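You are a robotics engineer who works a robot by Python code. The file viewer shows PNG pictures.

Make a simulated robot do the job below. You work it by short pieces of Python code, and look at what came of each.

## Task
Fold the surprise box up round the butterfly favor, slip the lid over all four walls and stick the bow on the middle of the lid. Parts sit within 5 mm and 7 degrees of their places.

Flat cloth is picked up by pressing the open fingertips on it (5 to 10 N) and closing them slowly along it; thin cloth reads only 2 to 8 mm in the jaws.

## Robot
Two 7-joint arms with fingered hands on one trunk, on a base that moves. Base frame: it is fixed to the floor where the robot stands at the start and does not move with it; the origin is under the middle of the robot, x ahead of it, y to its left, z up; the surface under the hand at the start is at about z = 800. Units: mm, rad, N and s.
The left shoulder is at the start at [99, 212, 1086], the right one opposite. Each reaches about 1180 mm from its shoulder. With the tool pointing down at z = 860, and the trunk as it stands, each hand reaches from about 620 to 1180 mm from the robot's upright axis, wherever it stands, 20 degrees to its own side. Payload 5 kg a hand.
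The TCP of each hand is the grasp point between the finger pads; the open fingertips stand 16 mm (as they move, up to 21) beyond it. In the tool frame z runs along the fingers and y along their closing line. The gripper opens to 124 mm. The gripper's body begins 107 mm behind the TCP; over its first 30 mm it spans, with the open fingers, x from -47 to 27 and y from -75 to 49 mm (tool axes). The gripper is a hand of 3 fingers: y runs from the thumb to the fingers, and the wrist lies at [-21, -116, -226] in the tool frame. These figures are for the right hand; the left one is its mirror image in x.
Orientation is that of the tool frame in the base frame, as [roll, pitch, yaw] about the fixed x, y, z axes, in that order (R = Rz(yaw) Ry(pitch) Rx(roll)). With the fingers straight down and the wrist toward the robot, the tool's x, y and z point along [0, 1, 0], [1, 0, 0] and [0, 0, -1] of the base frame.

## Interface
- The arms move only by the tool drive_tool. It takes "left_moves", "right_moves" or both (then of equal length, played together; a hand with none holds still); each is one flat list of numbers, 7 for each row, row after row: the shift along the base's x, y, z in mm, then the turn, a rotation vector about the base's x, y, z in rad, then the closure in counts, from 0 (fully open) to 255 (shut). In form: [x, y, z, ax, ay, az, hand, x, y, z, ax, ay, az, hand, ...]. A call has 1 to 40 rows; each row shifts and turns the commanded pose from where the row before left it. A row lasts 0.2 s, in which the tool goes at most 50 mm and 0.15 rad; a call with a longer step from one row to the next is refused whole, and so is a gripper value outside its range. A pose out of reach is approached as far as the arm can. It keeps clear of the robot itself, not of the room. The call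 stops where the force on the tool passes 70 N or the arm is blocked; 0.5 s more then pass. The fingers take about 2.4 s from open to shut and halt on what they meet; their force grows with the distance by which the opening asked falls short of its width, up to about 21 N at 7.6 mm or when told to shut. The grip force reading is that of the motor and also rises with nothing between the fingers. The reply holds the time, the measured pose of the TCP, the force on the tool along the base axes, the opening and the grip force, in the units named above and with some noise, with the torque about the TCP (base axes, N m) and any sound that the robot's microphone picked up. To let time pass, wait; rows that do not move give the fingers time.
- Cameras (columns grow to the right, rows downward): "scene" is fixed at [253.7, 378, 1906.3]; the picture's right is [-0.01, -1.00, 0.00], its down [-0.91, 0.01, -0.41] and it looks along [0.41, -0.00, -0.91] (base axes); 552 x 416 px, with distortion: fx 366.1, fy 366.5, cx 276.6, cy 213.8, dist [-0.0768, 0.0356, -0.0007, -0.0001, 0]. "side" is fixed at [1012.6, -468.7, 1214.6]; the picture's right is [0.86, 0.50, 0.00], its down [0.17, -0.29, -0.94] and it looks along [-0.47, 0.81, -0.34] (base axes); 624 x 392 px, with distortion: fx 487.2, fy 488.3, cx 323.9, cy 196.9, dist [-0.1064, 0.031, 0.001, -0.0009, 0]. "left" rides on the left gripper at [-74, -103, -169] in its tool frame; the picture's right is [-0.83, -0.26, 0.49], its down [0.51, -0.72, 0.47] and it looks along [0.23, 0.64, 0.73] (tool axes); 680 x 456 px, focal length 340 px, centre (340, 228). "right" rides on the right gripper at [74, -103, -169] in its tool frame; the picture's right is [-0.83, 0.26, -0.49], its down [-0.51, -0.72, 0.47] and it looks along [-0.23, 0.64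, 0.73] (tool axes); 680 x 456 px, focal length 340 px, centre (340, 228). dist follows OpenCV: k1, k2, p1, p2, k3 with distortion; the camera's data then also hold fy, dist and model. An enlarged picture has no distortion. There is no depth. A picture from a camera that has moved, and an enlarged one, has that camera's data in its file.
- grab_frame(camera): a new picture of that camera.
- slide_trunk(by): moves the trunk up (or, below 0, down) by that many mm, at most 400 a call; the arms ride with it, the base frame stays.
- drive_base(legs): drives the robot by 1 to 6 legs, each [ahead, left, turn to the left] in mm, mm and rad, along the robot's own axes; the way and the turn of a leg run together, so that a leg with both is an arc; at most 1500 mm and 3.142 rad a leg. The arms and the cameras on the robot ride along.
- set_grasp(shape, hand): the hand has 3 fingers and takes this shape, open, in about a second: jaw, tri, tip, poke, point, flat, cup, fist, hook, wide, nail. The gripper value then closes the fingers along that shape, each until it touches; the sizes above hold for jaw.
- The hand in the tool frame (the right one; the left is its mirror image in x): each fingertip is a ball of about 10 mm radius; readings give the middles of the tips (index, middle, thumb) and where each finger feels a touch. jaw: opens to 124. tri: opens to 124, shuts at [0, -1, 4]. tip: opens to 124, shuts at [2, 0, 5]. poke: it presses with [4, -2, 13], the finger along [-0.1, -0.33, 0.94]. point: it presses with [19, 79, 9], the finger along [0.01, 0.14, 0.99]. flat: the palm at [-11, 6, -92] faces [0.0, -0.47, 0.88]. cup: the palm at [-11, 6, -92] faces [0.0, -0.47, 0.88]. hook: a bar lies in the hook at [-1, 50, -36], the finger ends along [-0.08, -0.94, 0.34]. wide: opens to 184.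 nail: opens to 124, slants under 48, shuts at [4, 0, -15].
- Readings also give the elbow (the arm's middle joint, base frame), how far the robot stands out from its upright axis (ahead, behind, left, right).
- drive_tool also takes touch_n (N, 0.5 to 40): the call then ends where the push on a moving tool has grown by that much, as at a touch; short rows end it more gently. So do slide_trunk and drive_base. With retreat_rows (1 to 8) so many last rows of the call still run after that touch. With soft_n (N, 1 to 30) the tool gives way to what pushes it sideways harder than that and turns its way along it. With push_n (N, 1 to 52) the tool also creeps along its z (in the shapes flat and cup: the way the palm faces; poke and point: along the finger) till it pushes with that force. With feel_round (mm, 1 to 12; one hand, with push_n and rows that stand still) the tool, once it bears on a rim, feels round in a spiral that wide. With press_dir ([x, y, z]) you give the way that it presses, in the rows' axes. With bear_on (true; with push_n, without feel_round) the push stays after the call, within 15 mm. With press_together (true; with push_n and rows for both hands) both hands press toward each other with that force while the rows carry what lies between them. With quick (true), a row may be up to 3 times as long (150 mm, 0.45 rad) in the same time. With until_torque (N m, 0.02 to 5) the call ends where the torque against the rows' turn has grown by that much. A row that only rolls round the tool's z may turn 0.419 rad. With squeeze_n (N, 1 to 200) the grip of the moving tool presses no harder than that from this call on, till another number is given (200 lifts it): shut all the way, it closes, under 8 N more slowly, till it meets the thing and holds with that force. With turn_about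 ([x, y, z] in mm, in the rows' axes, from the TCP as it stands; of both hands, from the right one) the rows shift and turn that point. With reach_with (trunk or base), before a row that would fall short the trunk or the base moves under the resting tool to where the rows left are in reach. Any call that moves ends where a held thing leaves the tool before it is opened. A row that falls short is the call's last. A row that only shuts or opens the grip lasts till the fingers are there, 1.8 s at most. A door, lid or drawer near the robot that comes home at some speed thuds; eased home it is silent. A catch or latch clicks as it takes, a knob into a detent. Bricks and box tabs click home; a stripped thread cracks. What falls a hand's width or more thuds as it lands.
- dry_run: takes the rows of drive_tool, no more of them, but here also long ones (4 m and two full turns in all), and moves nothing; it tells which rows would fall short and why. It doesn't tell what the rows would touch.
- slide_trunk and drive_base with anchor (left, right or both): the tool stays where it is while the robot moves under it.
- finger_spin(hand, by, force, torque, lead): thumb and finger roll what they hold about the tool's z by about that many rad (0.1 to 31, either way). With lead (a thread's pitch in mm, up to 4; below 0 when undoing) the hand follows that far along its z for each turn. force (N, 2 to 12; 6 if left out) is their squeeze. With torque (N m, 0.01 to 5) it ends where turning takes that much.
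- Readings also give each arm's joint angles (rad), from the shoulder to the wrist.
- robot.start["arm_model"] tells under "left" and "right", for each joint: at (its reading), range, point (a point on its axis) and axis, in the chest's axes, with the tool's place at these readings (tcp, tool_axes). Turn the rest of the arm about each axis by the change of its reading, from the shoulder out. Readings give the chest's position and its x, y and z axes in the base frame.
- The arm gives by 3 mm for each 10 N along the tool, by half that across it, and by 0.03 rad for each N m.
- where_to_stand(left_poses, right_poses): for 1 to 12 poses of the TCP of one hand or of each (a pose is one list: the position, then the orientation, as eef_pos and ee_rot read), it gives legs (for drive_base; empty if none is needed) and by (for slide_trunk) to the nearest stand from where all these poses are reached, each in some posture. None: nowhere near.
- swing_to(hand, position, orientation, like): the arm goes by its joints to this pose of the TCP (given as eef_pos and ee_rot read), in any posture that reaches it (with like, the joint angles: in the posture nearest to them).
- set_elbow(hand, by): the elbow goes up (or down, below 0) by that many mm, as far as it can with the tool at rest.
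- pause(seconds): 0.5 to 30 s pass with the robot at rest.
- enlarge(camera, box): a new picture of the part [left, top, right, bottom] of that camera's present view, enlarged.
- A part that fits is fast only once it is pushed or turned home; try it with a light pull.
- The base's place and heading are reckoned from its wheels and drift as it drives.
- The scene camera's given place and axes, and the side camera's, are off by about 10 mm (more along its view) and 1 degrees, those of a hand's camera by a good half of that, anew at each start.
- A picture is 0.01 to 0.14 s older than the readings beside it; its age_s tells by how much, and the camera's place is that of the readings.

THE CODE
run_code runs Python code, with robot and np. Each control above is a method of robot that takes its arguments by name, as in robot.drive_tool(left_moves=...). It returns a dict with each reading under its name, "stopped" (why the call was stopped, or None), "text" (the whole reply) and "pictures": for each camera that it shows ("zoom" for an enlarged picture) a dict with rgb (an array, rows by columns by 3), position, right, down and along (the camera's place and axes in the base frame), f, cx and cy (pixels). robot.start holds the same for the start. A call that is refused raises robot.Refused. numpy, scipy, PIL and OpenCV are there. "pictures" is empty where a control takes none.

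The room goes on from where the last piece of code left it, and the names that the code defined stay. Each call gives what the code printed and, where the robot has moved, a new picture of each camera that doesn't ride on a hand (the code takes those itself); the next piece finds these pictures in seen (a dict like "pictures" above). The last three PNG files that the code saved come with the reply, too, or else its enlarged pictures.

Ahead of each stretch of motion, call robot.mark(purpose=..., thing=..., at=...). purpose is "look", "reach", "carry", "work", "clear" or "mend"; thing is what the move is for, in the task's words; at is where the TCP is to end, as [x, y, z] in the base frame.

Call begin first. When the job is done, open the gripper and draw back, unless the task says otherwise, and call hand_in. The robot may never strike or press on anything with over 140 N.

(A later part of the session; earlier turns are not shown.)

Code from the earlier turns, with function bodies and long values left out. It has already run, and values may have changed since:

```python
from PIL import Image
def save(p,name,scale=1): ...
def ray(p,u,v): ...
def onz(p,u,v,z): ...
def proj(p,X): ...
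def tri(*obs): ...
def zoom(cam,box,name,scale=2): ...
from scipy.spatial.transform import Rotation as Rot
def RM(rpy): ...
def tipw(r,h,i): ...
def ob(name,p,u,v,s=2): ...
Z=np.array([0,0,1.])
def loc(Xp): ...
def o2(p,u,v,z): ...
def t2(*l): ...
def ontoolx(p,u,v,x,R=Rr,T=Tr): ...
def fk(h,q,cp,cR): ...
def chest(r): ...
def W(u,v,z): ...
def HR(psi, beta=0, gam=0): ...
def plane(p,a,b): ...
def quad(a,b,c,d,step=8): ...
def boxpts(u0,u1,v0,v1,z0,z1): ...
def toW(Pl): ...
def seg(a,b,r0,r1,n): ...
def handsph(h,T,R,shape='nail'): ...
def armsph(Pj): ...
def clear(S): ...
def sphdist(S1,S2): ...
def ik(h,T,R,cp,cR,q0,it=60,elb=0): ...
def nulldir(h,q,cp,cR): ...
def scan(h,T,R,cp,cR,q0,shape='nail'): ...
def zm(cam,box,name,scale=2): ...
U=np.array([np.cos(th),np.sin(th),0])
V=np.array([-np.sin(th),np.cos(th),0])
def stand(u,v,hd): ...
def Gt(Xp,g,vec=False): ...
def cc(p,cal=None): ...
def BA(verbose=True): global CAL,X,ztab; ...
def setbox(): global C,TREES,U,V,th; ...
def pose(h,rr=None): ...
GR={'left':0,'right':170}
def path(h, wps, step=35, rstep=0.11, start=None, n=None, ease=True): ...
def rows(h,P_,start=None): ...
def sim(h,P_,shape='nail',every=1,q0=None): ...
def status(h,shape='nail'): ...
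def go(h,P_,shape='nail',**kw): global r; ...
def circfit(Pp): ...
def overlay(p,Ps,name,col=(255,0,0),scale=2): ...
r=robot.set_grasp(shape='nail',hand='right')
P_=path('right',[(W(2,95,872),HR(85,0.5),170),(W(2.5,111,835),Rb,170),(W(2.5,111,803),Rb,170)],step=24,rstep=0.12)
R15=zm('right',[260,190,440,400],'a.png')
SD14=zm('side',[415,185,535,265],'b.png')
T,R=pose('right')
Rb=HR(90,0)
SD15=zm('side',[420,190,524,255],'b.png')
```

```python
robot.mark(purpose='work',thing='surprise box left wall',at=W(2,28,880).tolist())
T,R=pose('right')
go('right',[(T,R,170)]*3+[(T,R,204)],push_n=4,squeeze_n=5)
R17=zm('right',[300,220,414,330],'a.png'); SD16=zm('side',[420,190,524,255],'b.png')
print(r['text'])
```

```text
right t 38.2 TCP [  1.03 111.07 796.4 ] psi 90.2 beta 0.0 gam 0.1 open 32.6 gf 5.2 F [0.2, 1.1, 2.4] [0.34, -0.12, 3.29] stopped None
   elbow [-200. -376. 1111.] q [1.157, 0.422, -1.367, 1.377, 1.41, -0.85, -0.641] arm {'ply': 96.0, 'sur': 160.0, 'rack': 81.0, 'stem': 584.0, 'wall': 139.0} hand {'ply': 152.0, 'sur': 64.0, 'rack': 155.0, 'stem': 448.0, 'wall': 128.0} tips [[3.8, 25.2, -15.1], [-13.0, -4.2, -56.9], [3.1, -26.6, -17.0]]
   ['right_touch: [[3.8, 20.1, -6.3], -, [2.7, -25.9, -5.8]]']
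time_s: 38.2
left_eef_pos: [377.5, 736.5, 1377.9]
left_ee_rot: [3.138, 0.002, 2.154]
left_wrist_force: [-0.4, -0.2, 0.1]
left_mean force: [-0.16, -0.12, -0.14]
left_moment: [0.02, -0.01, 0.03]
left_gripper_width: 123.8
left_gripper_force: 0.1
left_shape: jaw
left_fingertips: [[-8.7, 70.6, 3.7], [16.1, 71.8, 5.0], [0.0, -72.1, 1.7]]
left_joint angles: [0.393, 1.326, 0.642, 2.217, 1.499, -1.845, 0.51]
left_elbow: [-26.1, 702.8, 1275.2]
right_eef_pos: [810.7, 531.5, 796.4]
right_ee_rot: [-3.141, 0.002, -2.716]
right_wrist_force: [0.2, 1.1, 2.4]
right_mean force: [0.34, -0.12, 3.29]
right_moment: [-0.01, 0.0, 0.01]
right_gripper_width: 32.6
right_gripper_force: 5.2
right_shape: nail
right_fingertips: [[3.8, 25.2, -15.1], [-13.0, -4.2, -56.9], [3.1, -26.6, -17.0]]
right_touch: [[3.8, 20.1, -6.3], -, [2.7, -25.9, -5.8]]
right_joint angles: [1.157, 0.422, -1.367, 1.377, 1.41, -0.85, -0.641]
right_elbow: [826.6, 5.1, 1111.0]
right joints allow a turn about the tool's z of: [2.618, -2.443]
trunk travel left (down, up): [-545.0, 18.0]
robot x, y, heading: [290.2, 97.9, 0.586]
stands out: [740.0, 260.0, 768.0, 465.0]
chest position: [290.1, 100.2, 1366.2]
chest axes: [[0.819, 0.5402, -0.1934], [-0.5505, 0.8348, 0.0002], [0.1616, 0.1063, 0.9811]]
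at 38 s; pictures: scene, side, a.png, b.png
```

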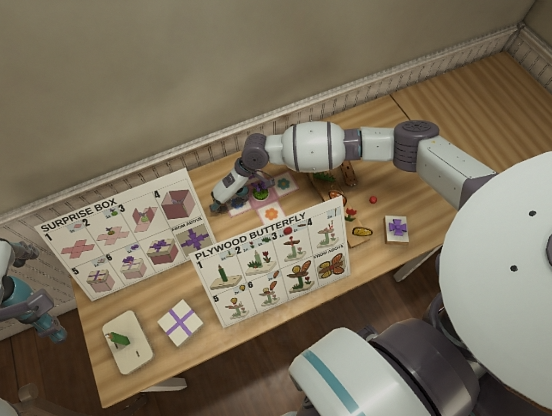

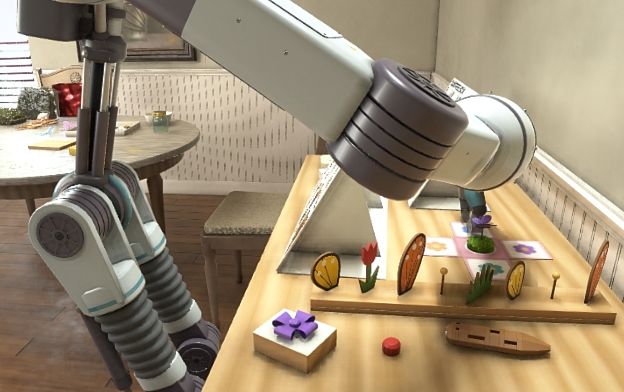

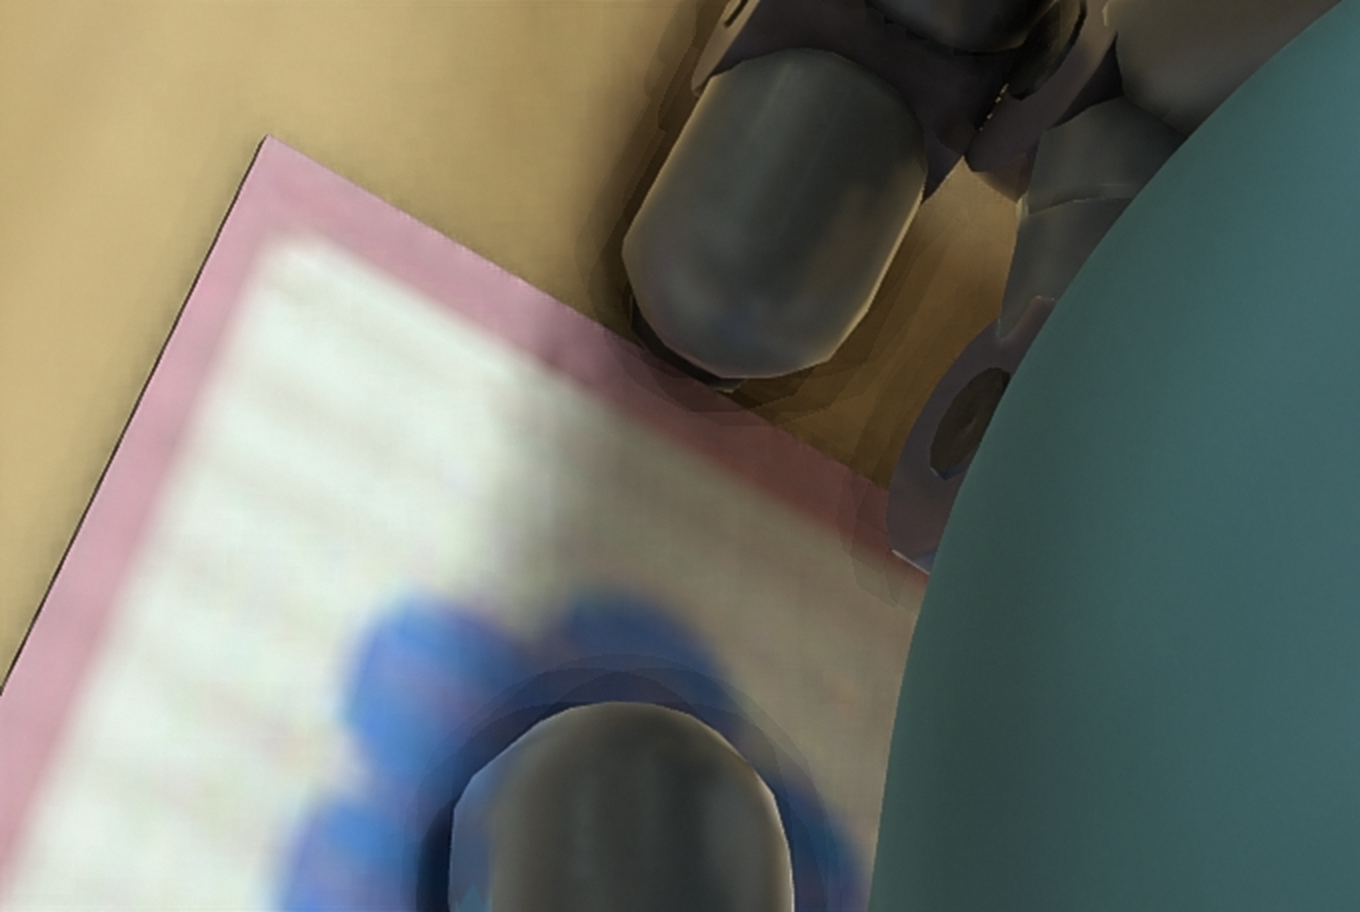

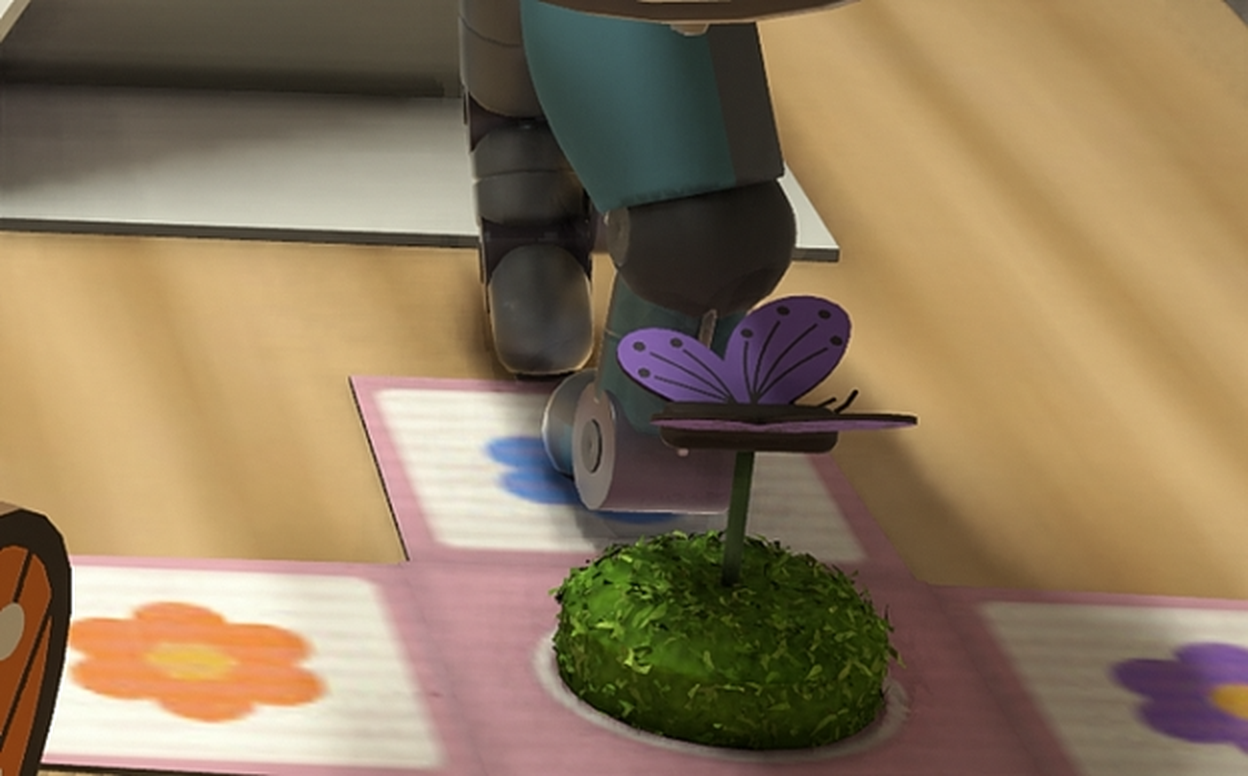

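```python
def bright(p,box,name,scale=4,gamma=0.5):
    a=np.asarray(p['rgb'])[box[1]:box[3],box[0]:box[2]].astype(float)/255
    im=Image.fromarray((255*a**gamma).astype('uint8')); im.resize((im.width*scale,im.height*scale),Image.BICUBIC).save(name)
R18=zm('right',[320,230,434,306],'c.png')
bright(R18,(120,60,400,260),'a.png',5)
bright(SD16,(220,130,340,230),'b.png',10)
bright(SD15,(220,130,340,230),'c.png',10)
```

```text
at 38 s; pictures: a.png, b.png, c.png
```

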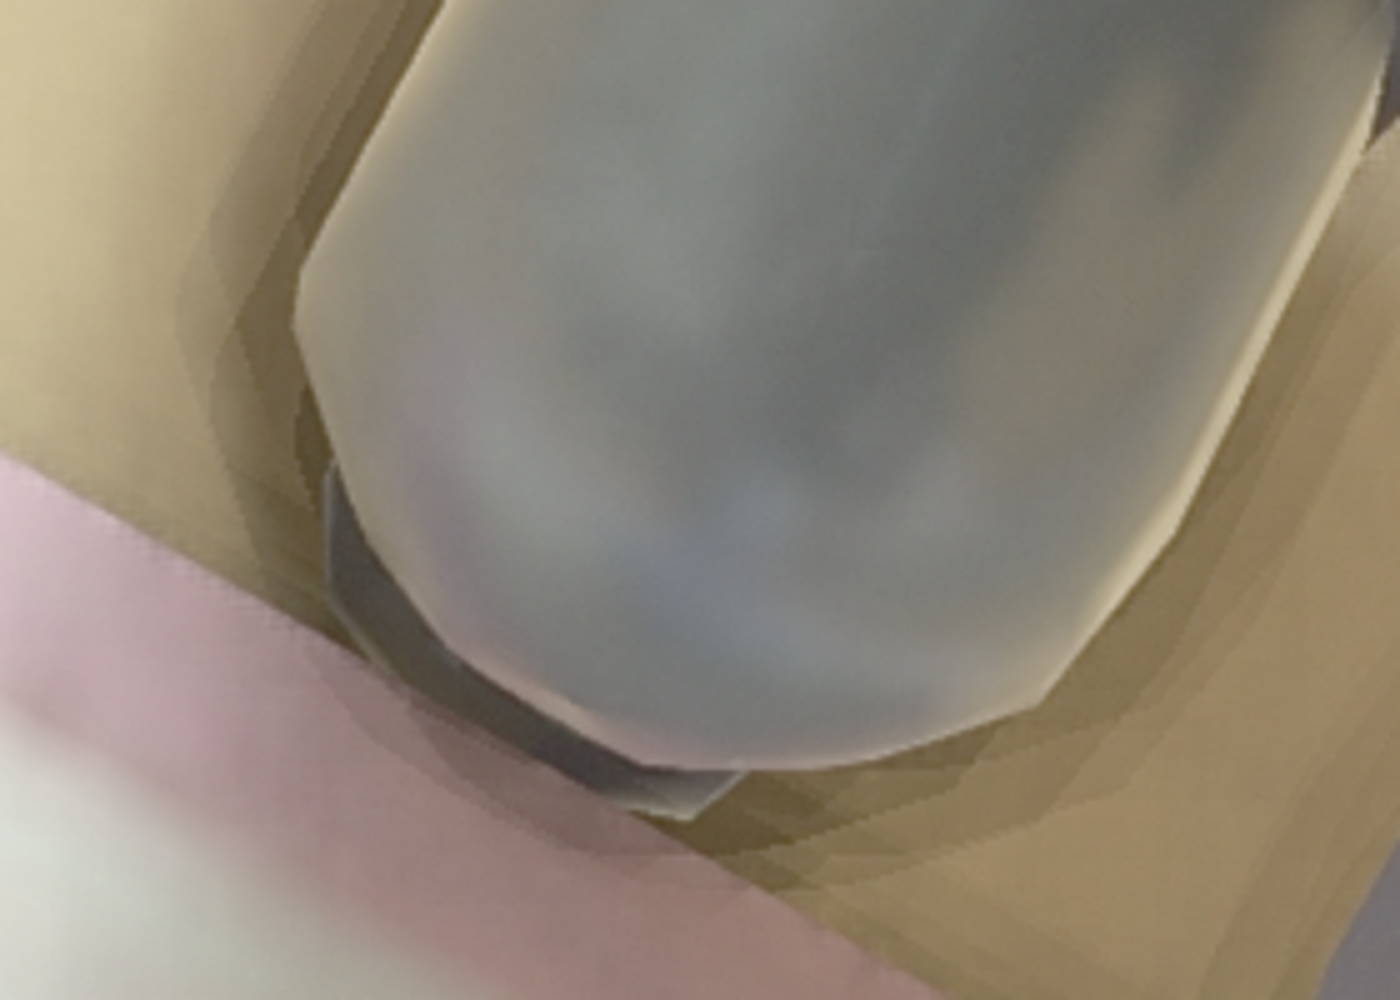

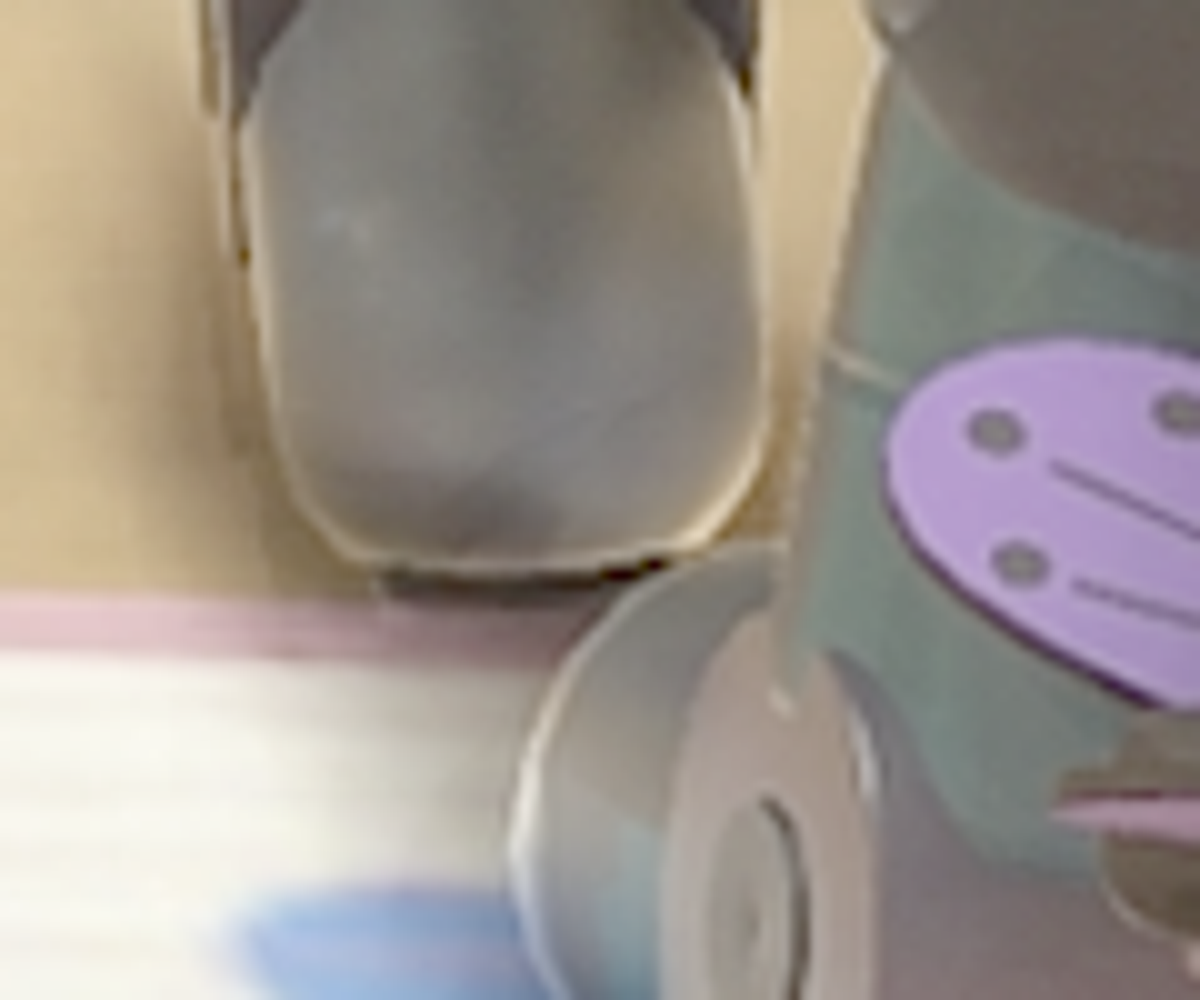

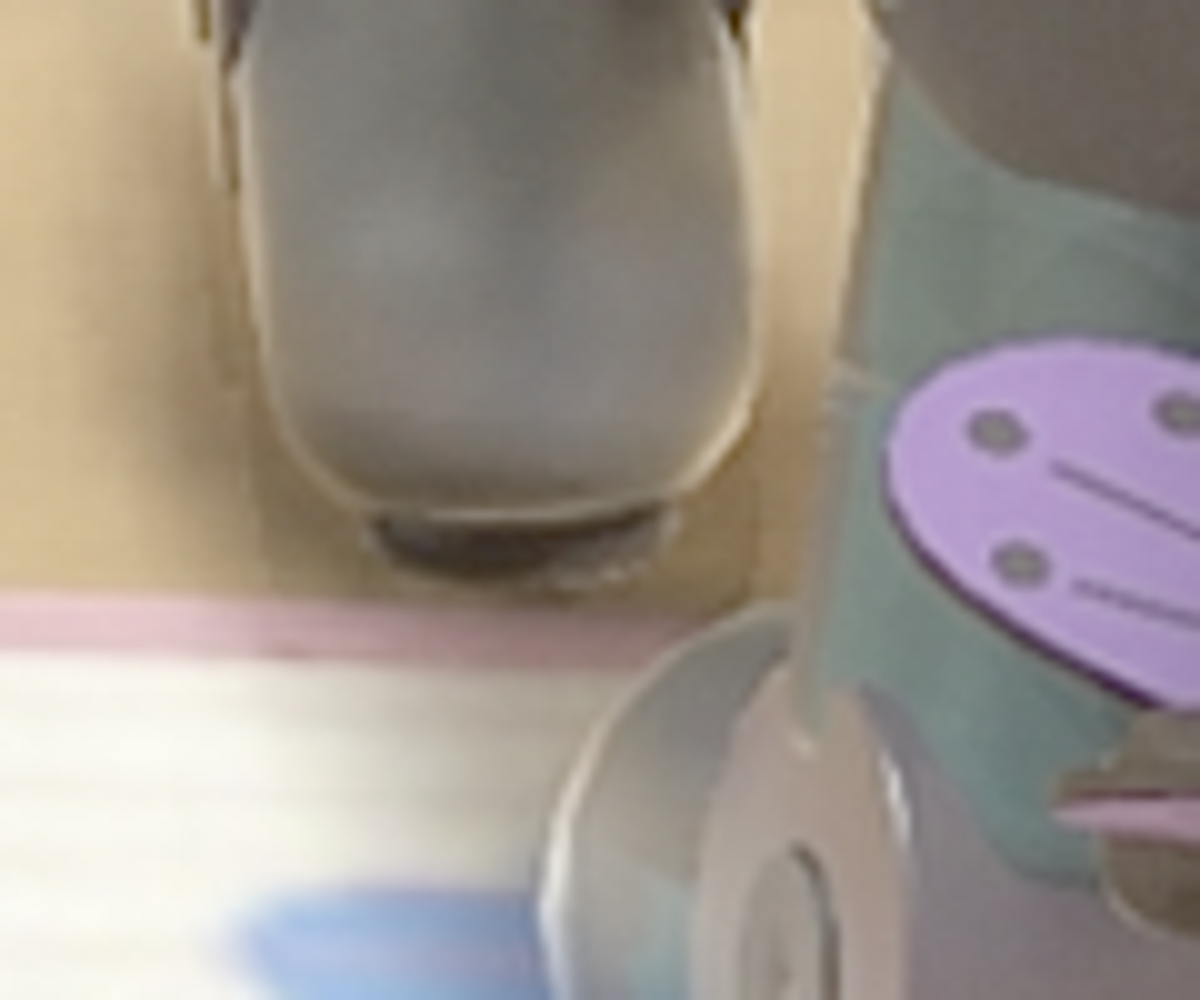

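```python
def arc(T,R,p0,axis,angs,g):
    out=[]
    for a in angs:
        Q=Rot.from_rotvec(np.array(axis)*np.radians(a)).as_matrix(); out.append((p0+Q@(T-p0),Q@R,g))
    return out
T,R=pose('right')
P_=arc(T,R,W(0,44.5,800.6),U,[0.5,1.2,2,3,4,5,6],204)
print(loc(P_[-1][0]))
go('right',P_,push_n=2,squeeze_n=5)
R19=zm('right',[280,200,434,350],'a.png'); SD17=zm('side',[420,190,524,255],'b.png')
```

```text
[  1.03 111.15 803.38]
right t 39.8 TCP [  0.68 108.82 796.8 ] psi 90.1 beta -2.8 gam -0.1 open 25.0 gf 0.0 F [0.4, 0.5, 1.5] None stopped stopped in row 6 (right hand): the held thing left the tool; the commanded pose is now the measured one
   elbow [-207. -388. 1104.] q [1.133, 0.44, -1.339, 1.382, 1.45, -0.822, -0.691] arm {'ply': 100.0, 'sur': 175.0, 'rack': 74.0, 'stem': 597.0, 'wall': 137.0} hand {'ply': 147.0, 'sur': 68.0, 'rack': 142.0, 'stem': 452.0, 'wall': 128.0} tips [[4.9, 22.1, -14.5], [-13.0, -4.2, -56.9], [2.8, -22.9, -16.8]]
   ['right_touch: [-, -, [3.2, -23.8, -6.8]]', 'stopped in row 6 (right hand): the held thing left the tool; the commanded pose is now the measured one']
at 40 s; pictures: scene, side, a.png, b.png
```

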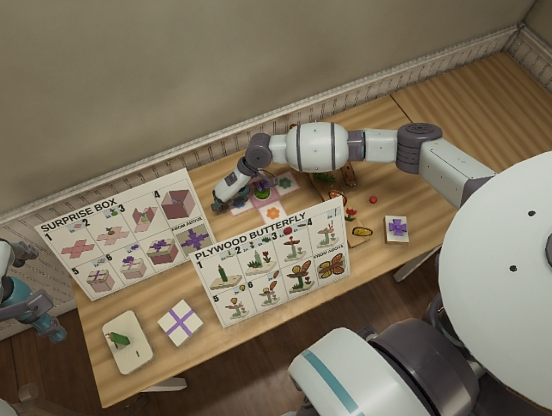

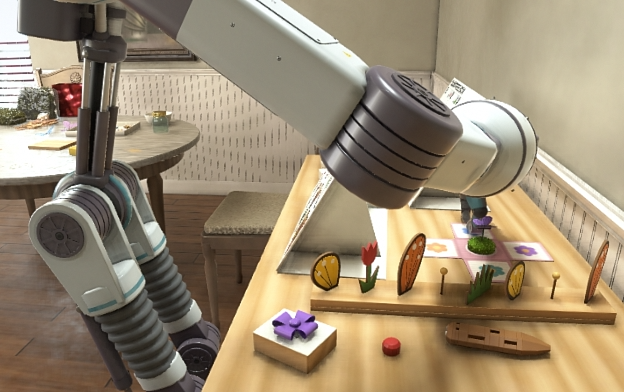

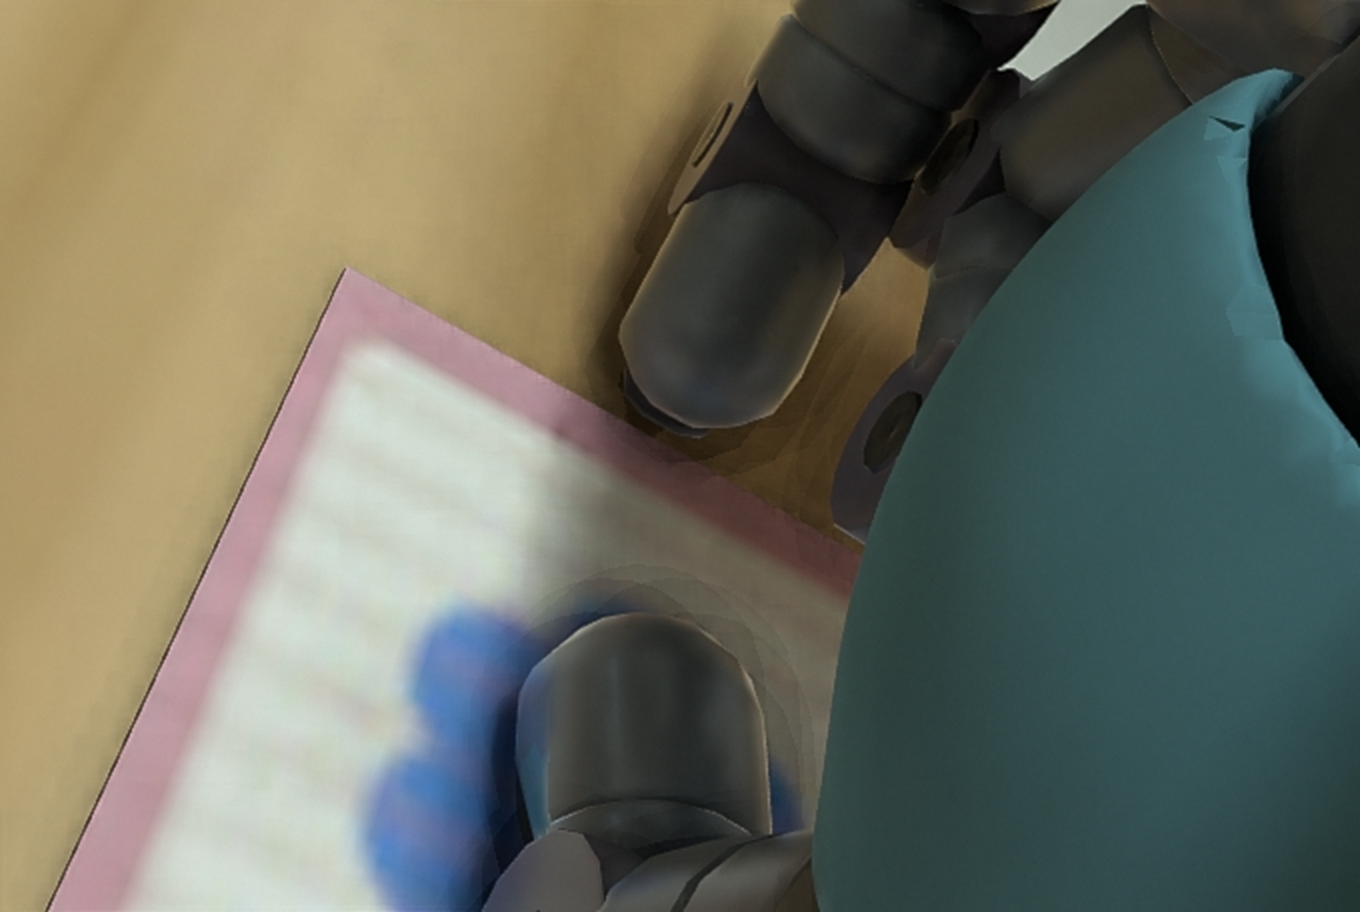

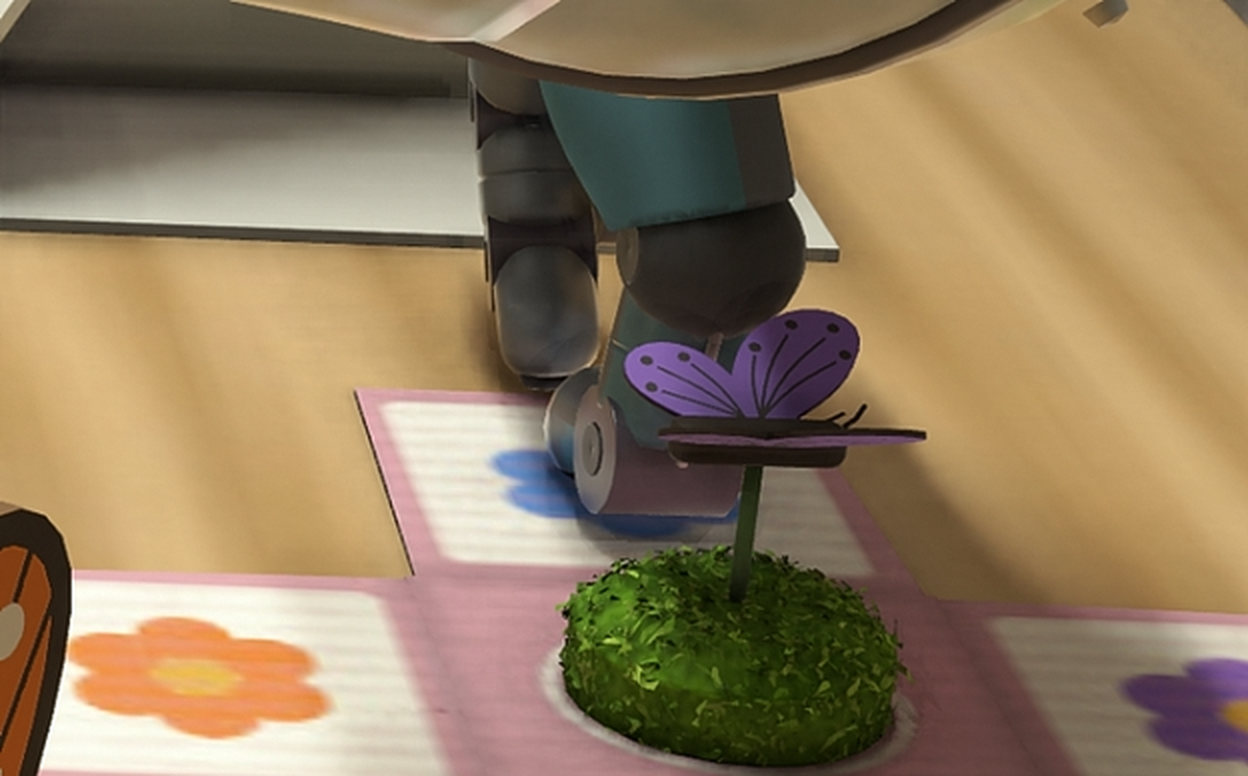

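```python
print('blue near',loc(o2(R19,347,267,801.2)),'edge',loc(o2(R19,860,548,801.2)),'side',loc(o2(SD17,356,390,801.2)),loc(o2(SD17,413,576,801.2)))
robot.mark(purpose='mend',thing='surprise box left wall',at=W(1,108,797).tolist())
NI=np.array([4.5,16.6,-4.3])   # index nail edge at closure 204
T,R=pose('right'); print('nail now',loc(T+R@NI))
Rn=HR(90,3); n0=loc(T+R@NI); n1=W(n0[0],n0[1]+5,803.0)
go('right',[(T+[0,0,1.5]+V*1.5,HR(90,-1.5),204),(n1+[0,0,1]-HR(90,1)@NI,HR(90,1),204),(n1-Rn@NI,Rn,204)])
T,R=pose('right'); print('nail now',loc(T+R@NI))
go('right',[(T,R,204)]*4+[(T-V*d,R,204) for d in (1,2,3,4,4,4,4)],push_n=5)
print('F uvz',np.array(r['right_mean force'])@np.array([U,V,Z]).T)
R20=zm('right',[280,200,434,350],'a.png')
```

```text
blue near [-39.98 123.34 801.2 ] edge [ 23.89 124.37 801.2 ] side [-40.74 123.57 801.2 ] [-44.31  38.69 801.2 ]
nail now [ -3.85 125.18 801.92]
right t 40.9 TCP [  1.35 112.03 798.9 ] psi 90.1 beta 2.7 gam 0.3 open 25.1 gf 0.1 F [0.6, -0.7, -0.9] None stopped None
   elbow [-194. -369. 1116.] q [1.178, 0.405, -1.382, 1.375, 1.372, -0.887, -0.592] arm {'ply': 95.0, 'sur': 147.0, 'rack': 89.0, 'stem': 573.0, 'wall': 139.0} hand {'ply': 155.0, 'sur': 58.0, 'rack': 169.0, 'stem': 445.0, 'wall': 129.0} tips [[4.9, 22.1, -14.5], [-13.0, -4.2, -56.9], [3.1, -23.3, -16.6]]
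nail now [ -3.2 128.8 802.4]
right t 43.4 TCP [  1.6  110.38 797.  ] psi 90.2 beta 2.6 gam 0.2 open 24.4 gf 0.0 F [-1.3, 1.3, 4.7] [-1.09, 1.97, 6.06] stopped None
   elbow [-194. -368. 1117.] q [1.173, 0.41, -1.377, 1.374, 1.375, -0.885, -0.602] arm {'ply': 96.0, 'sur': 151.0, 'rack': 87.0, 'stem': 577.0, 'wall': 138.0} hand {'ply': 155.0, 'sur': 61.0, 'rack': 166.0, 'stem': 447.0, 'wall': 128.0} tips [[4.5, 21.9, -14.0], [-13.0, -4.2, -56.9], [3.1, -23.3, -16.6]]
   ['right_touch: [[9.4, 17.3, -3.6], -, -]']
F uvz [-0.19  2.24  6.06]
at 43 s; pictures: scene, side, a.png
```

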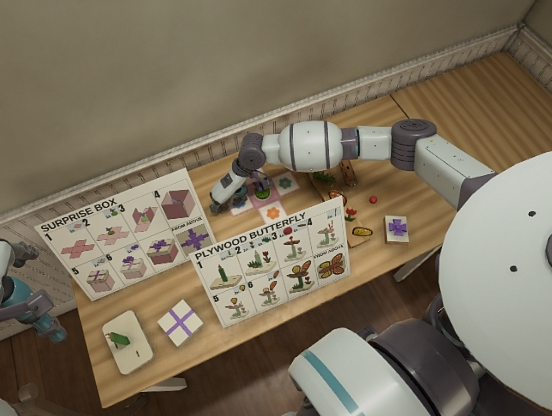

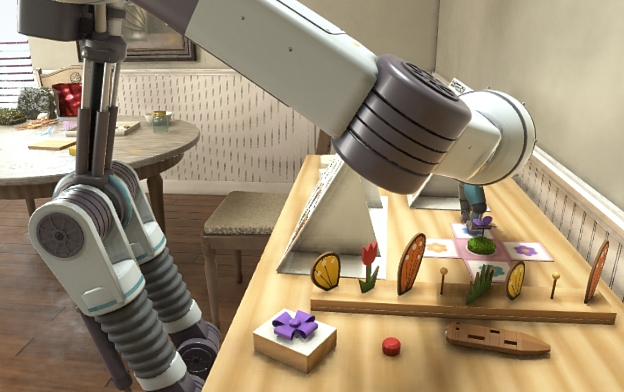

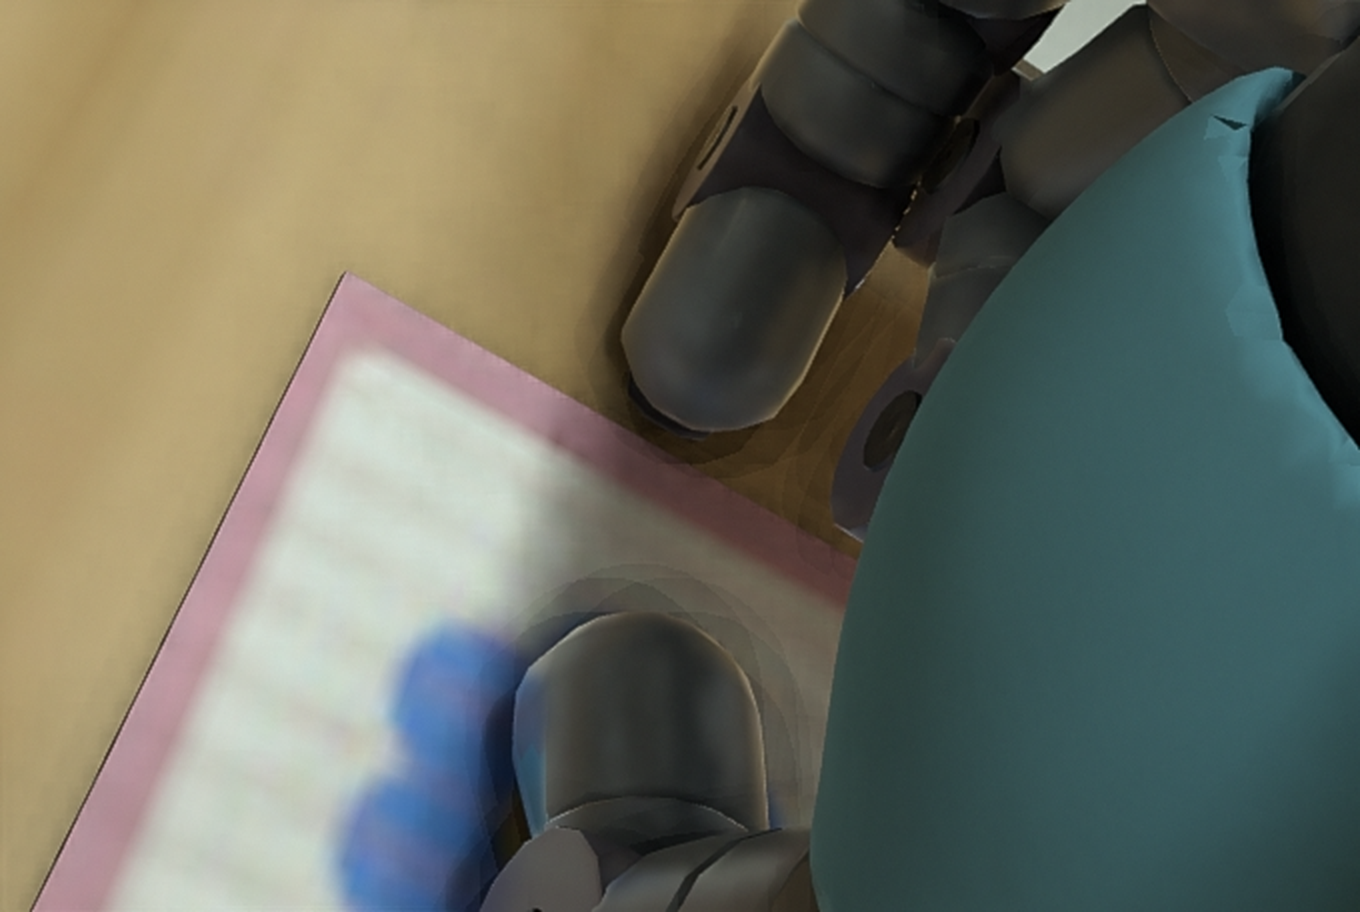

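```python
T,R=pose('right')
go('right',[(T,R,204)]*3+[(T-V*d,R,204) for d in (1,2,3,4,5,6,6,6,6)],push_n=11)
print('F uvz',np.array(r['right_mean force'])@np.array([U,V,Z]).T)
R21=zm('right',[320,230,434,306],'c.png'); bright(R21,(60,60,400,300),'a.png',4)
SD18=zm('side',[420,190,524,255],'b.png')
print(loc(o2(SD18,356,390,801.2)))
```

```text
right t 46.0 TCP [  0.97 107.26 796.9 ] psi 90.2 beta 2.2 gam 0.3 open 25.4 gf 0.1 F [-2.3, 3.7, 10.5] [-2.73, 3.95, 12.15] stopped None
   elbow [-198. -372. 1114.] q [1.168, 0.417, -1.372, 1.377, 1.381, -0.881, -0.611] arm {'ply': 98.0, 'sur': 157.0, 'rack': 87.0, 'stem': 583.0, 'wall': 137.0} hand {'ply': 153.0, 'sur': 63.0, 'rack': 162.0, 'stem': 449.0, 'wall': 129.0} tips [[4.0, 22.7, -14.0], [-13.0, -4.2, -56.9], [4.0, -24.3, -16.5]]
   ['right_touch: [[8.3, 17.8, -4.0], -, -]']
F uvz [-0.87  4.72 12.15]
[-40.74 123.57 801.2 ]
at 46 s; pictures: scene, side, c.png, a.png, b.png
```

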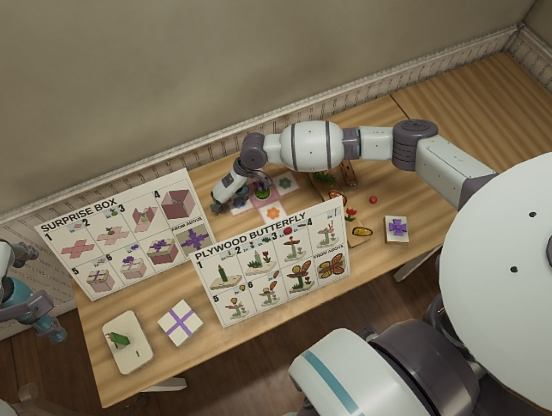

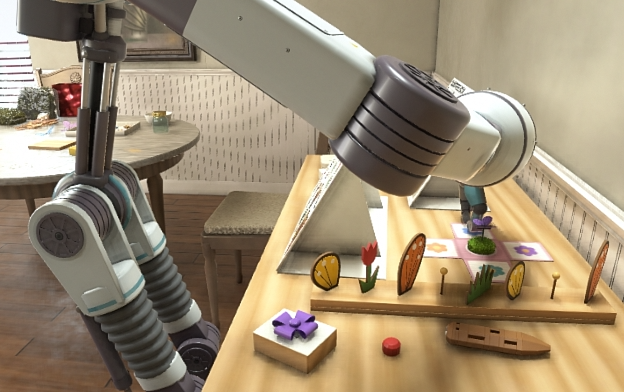

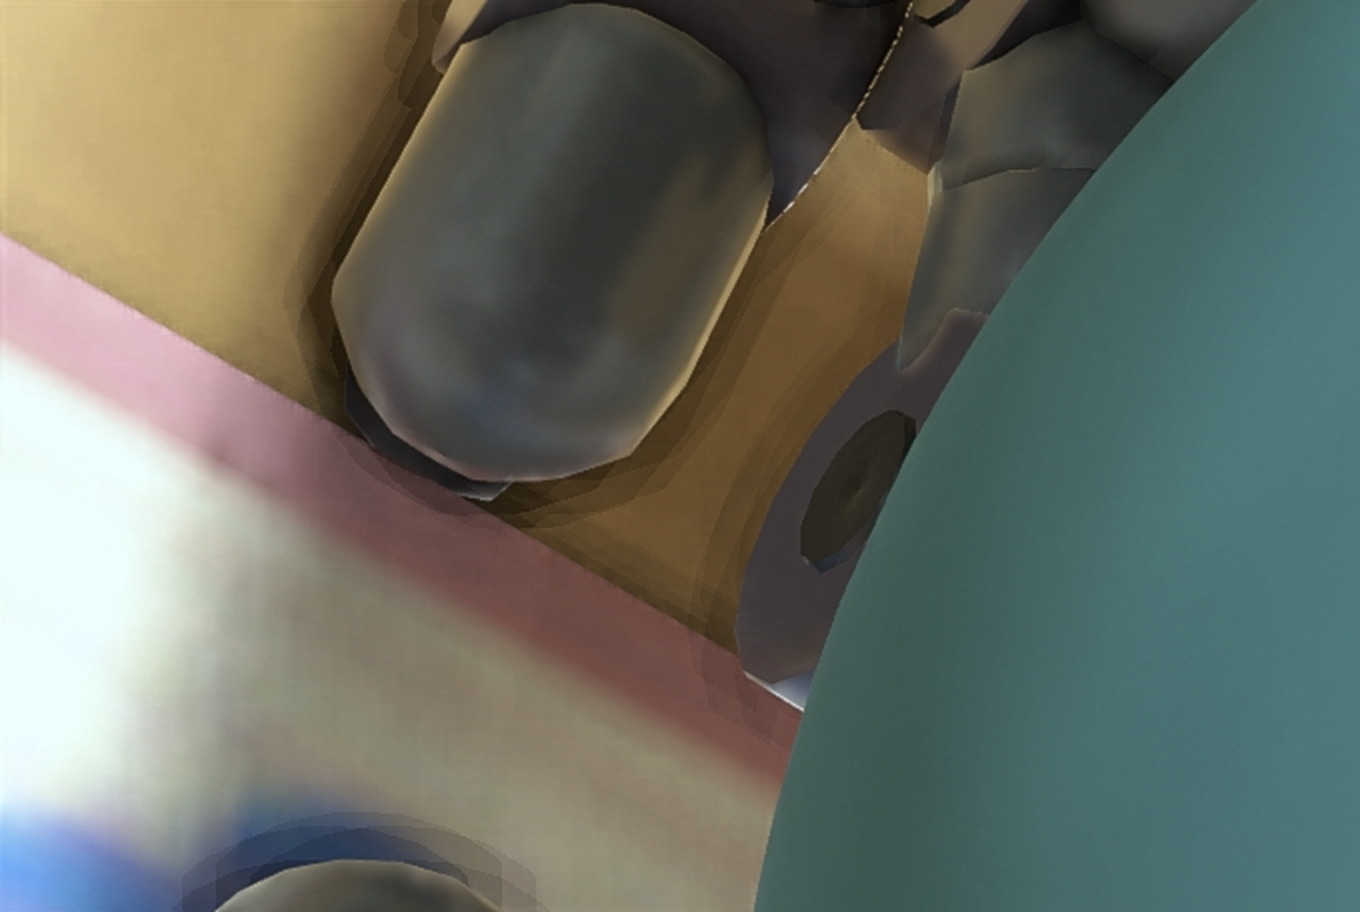

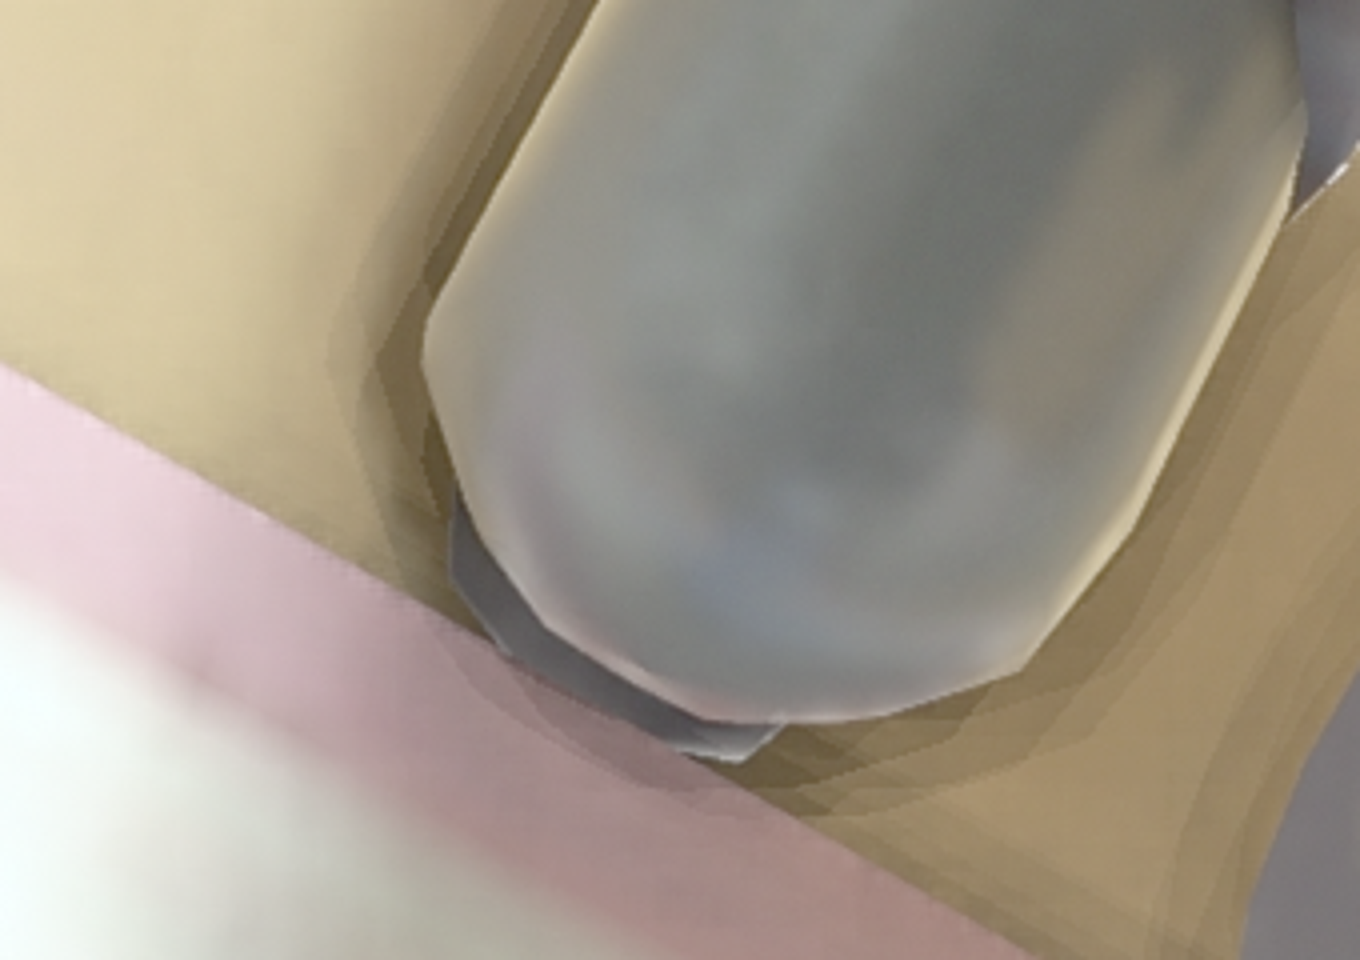

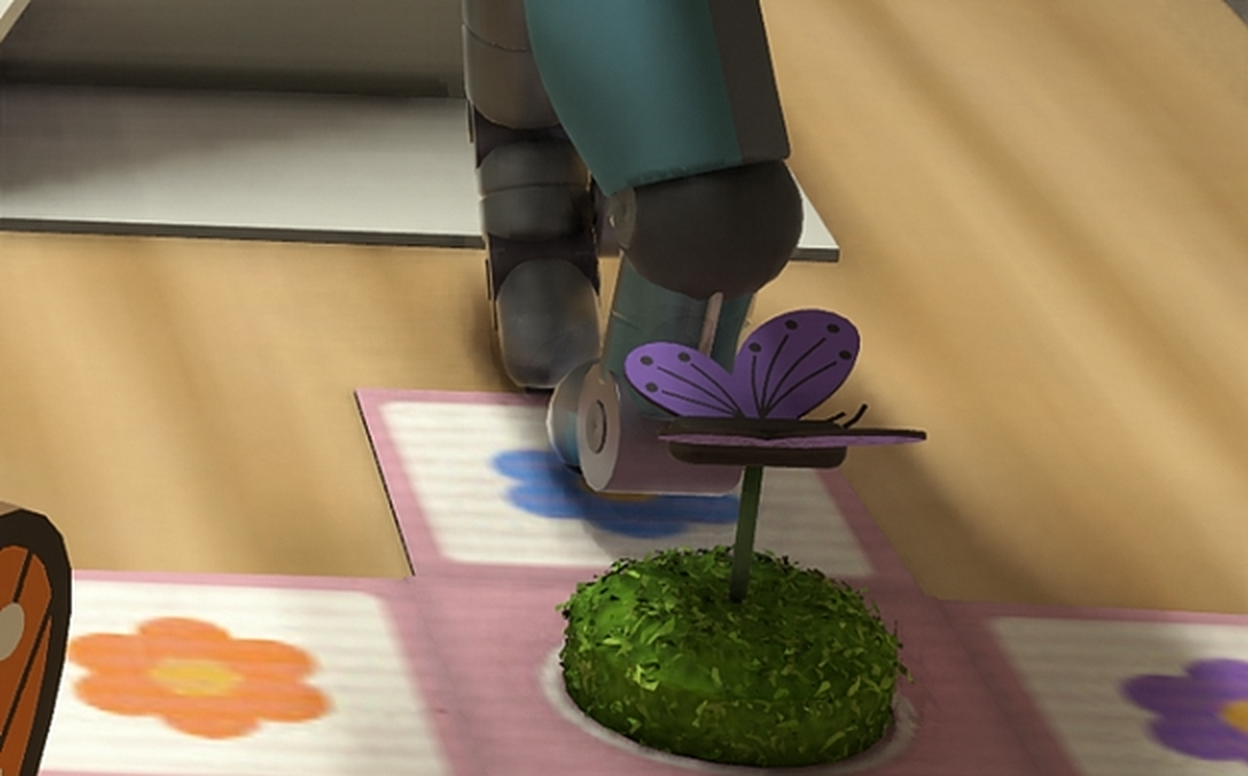

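```python
T,R=pose('right')
go('right',[(T-V*d,R,204) for d in (1,2,3,3,3)],push_n=11)
R22=zm('right',[320,230,434,306],'c.png'); bright(R22,(60,60,400,300),'a.png',4)
SD19=zm('side',[420,190,524,255],'b.png')
```

```text
right t 47.2 TCP [  1.2  103.65 797.1 ] psi 90.2 beta 2.2 gam 0.3 open 25.5 gf 0.0 F [-2.0, 4.1, 10.1] [-1.92, 4.24, 10.71] stopped None
   elbow [-200. -378. 1114.] q [1.164, 0.422, -1.37, 1.381, 1.381, -0.881, -0.613] arm {'ply': 98.0, 'sur': 160.0, 'rack': 85.0, 'stem': 585.0, 'wall': 138.0} hand {'ply': 152.0, 'sur': 66.0, 'rack': 159.0, 'stem': 452.0, 'wall': 129.0} tips [[4.0, 22.7, -14.0], [-13.0, -4.2, -56.9], [4.0, -24.3, -16.5]]
   ['right_touch: [[9.7, 16.7, -5.2], -, -]']
at 47 s; pictures: scene, side, c.png, a.png, b.png
```

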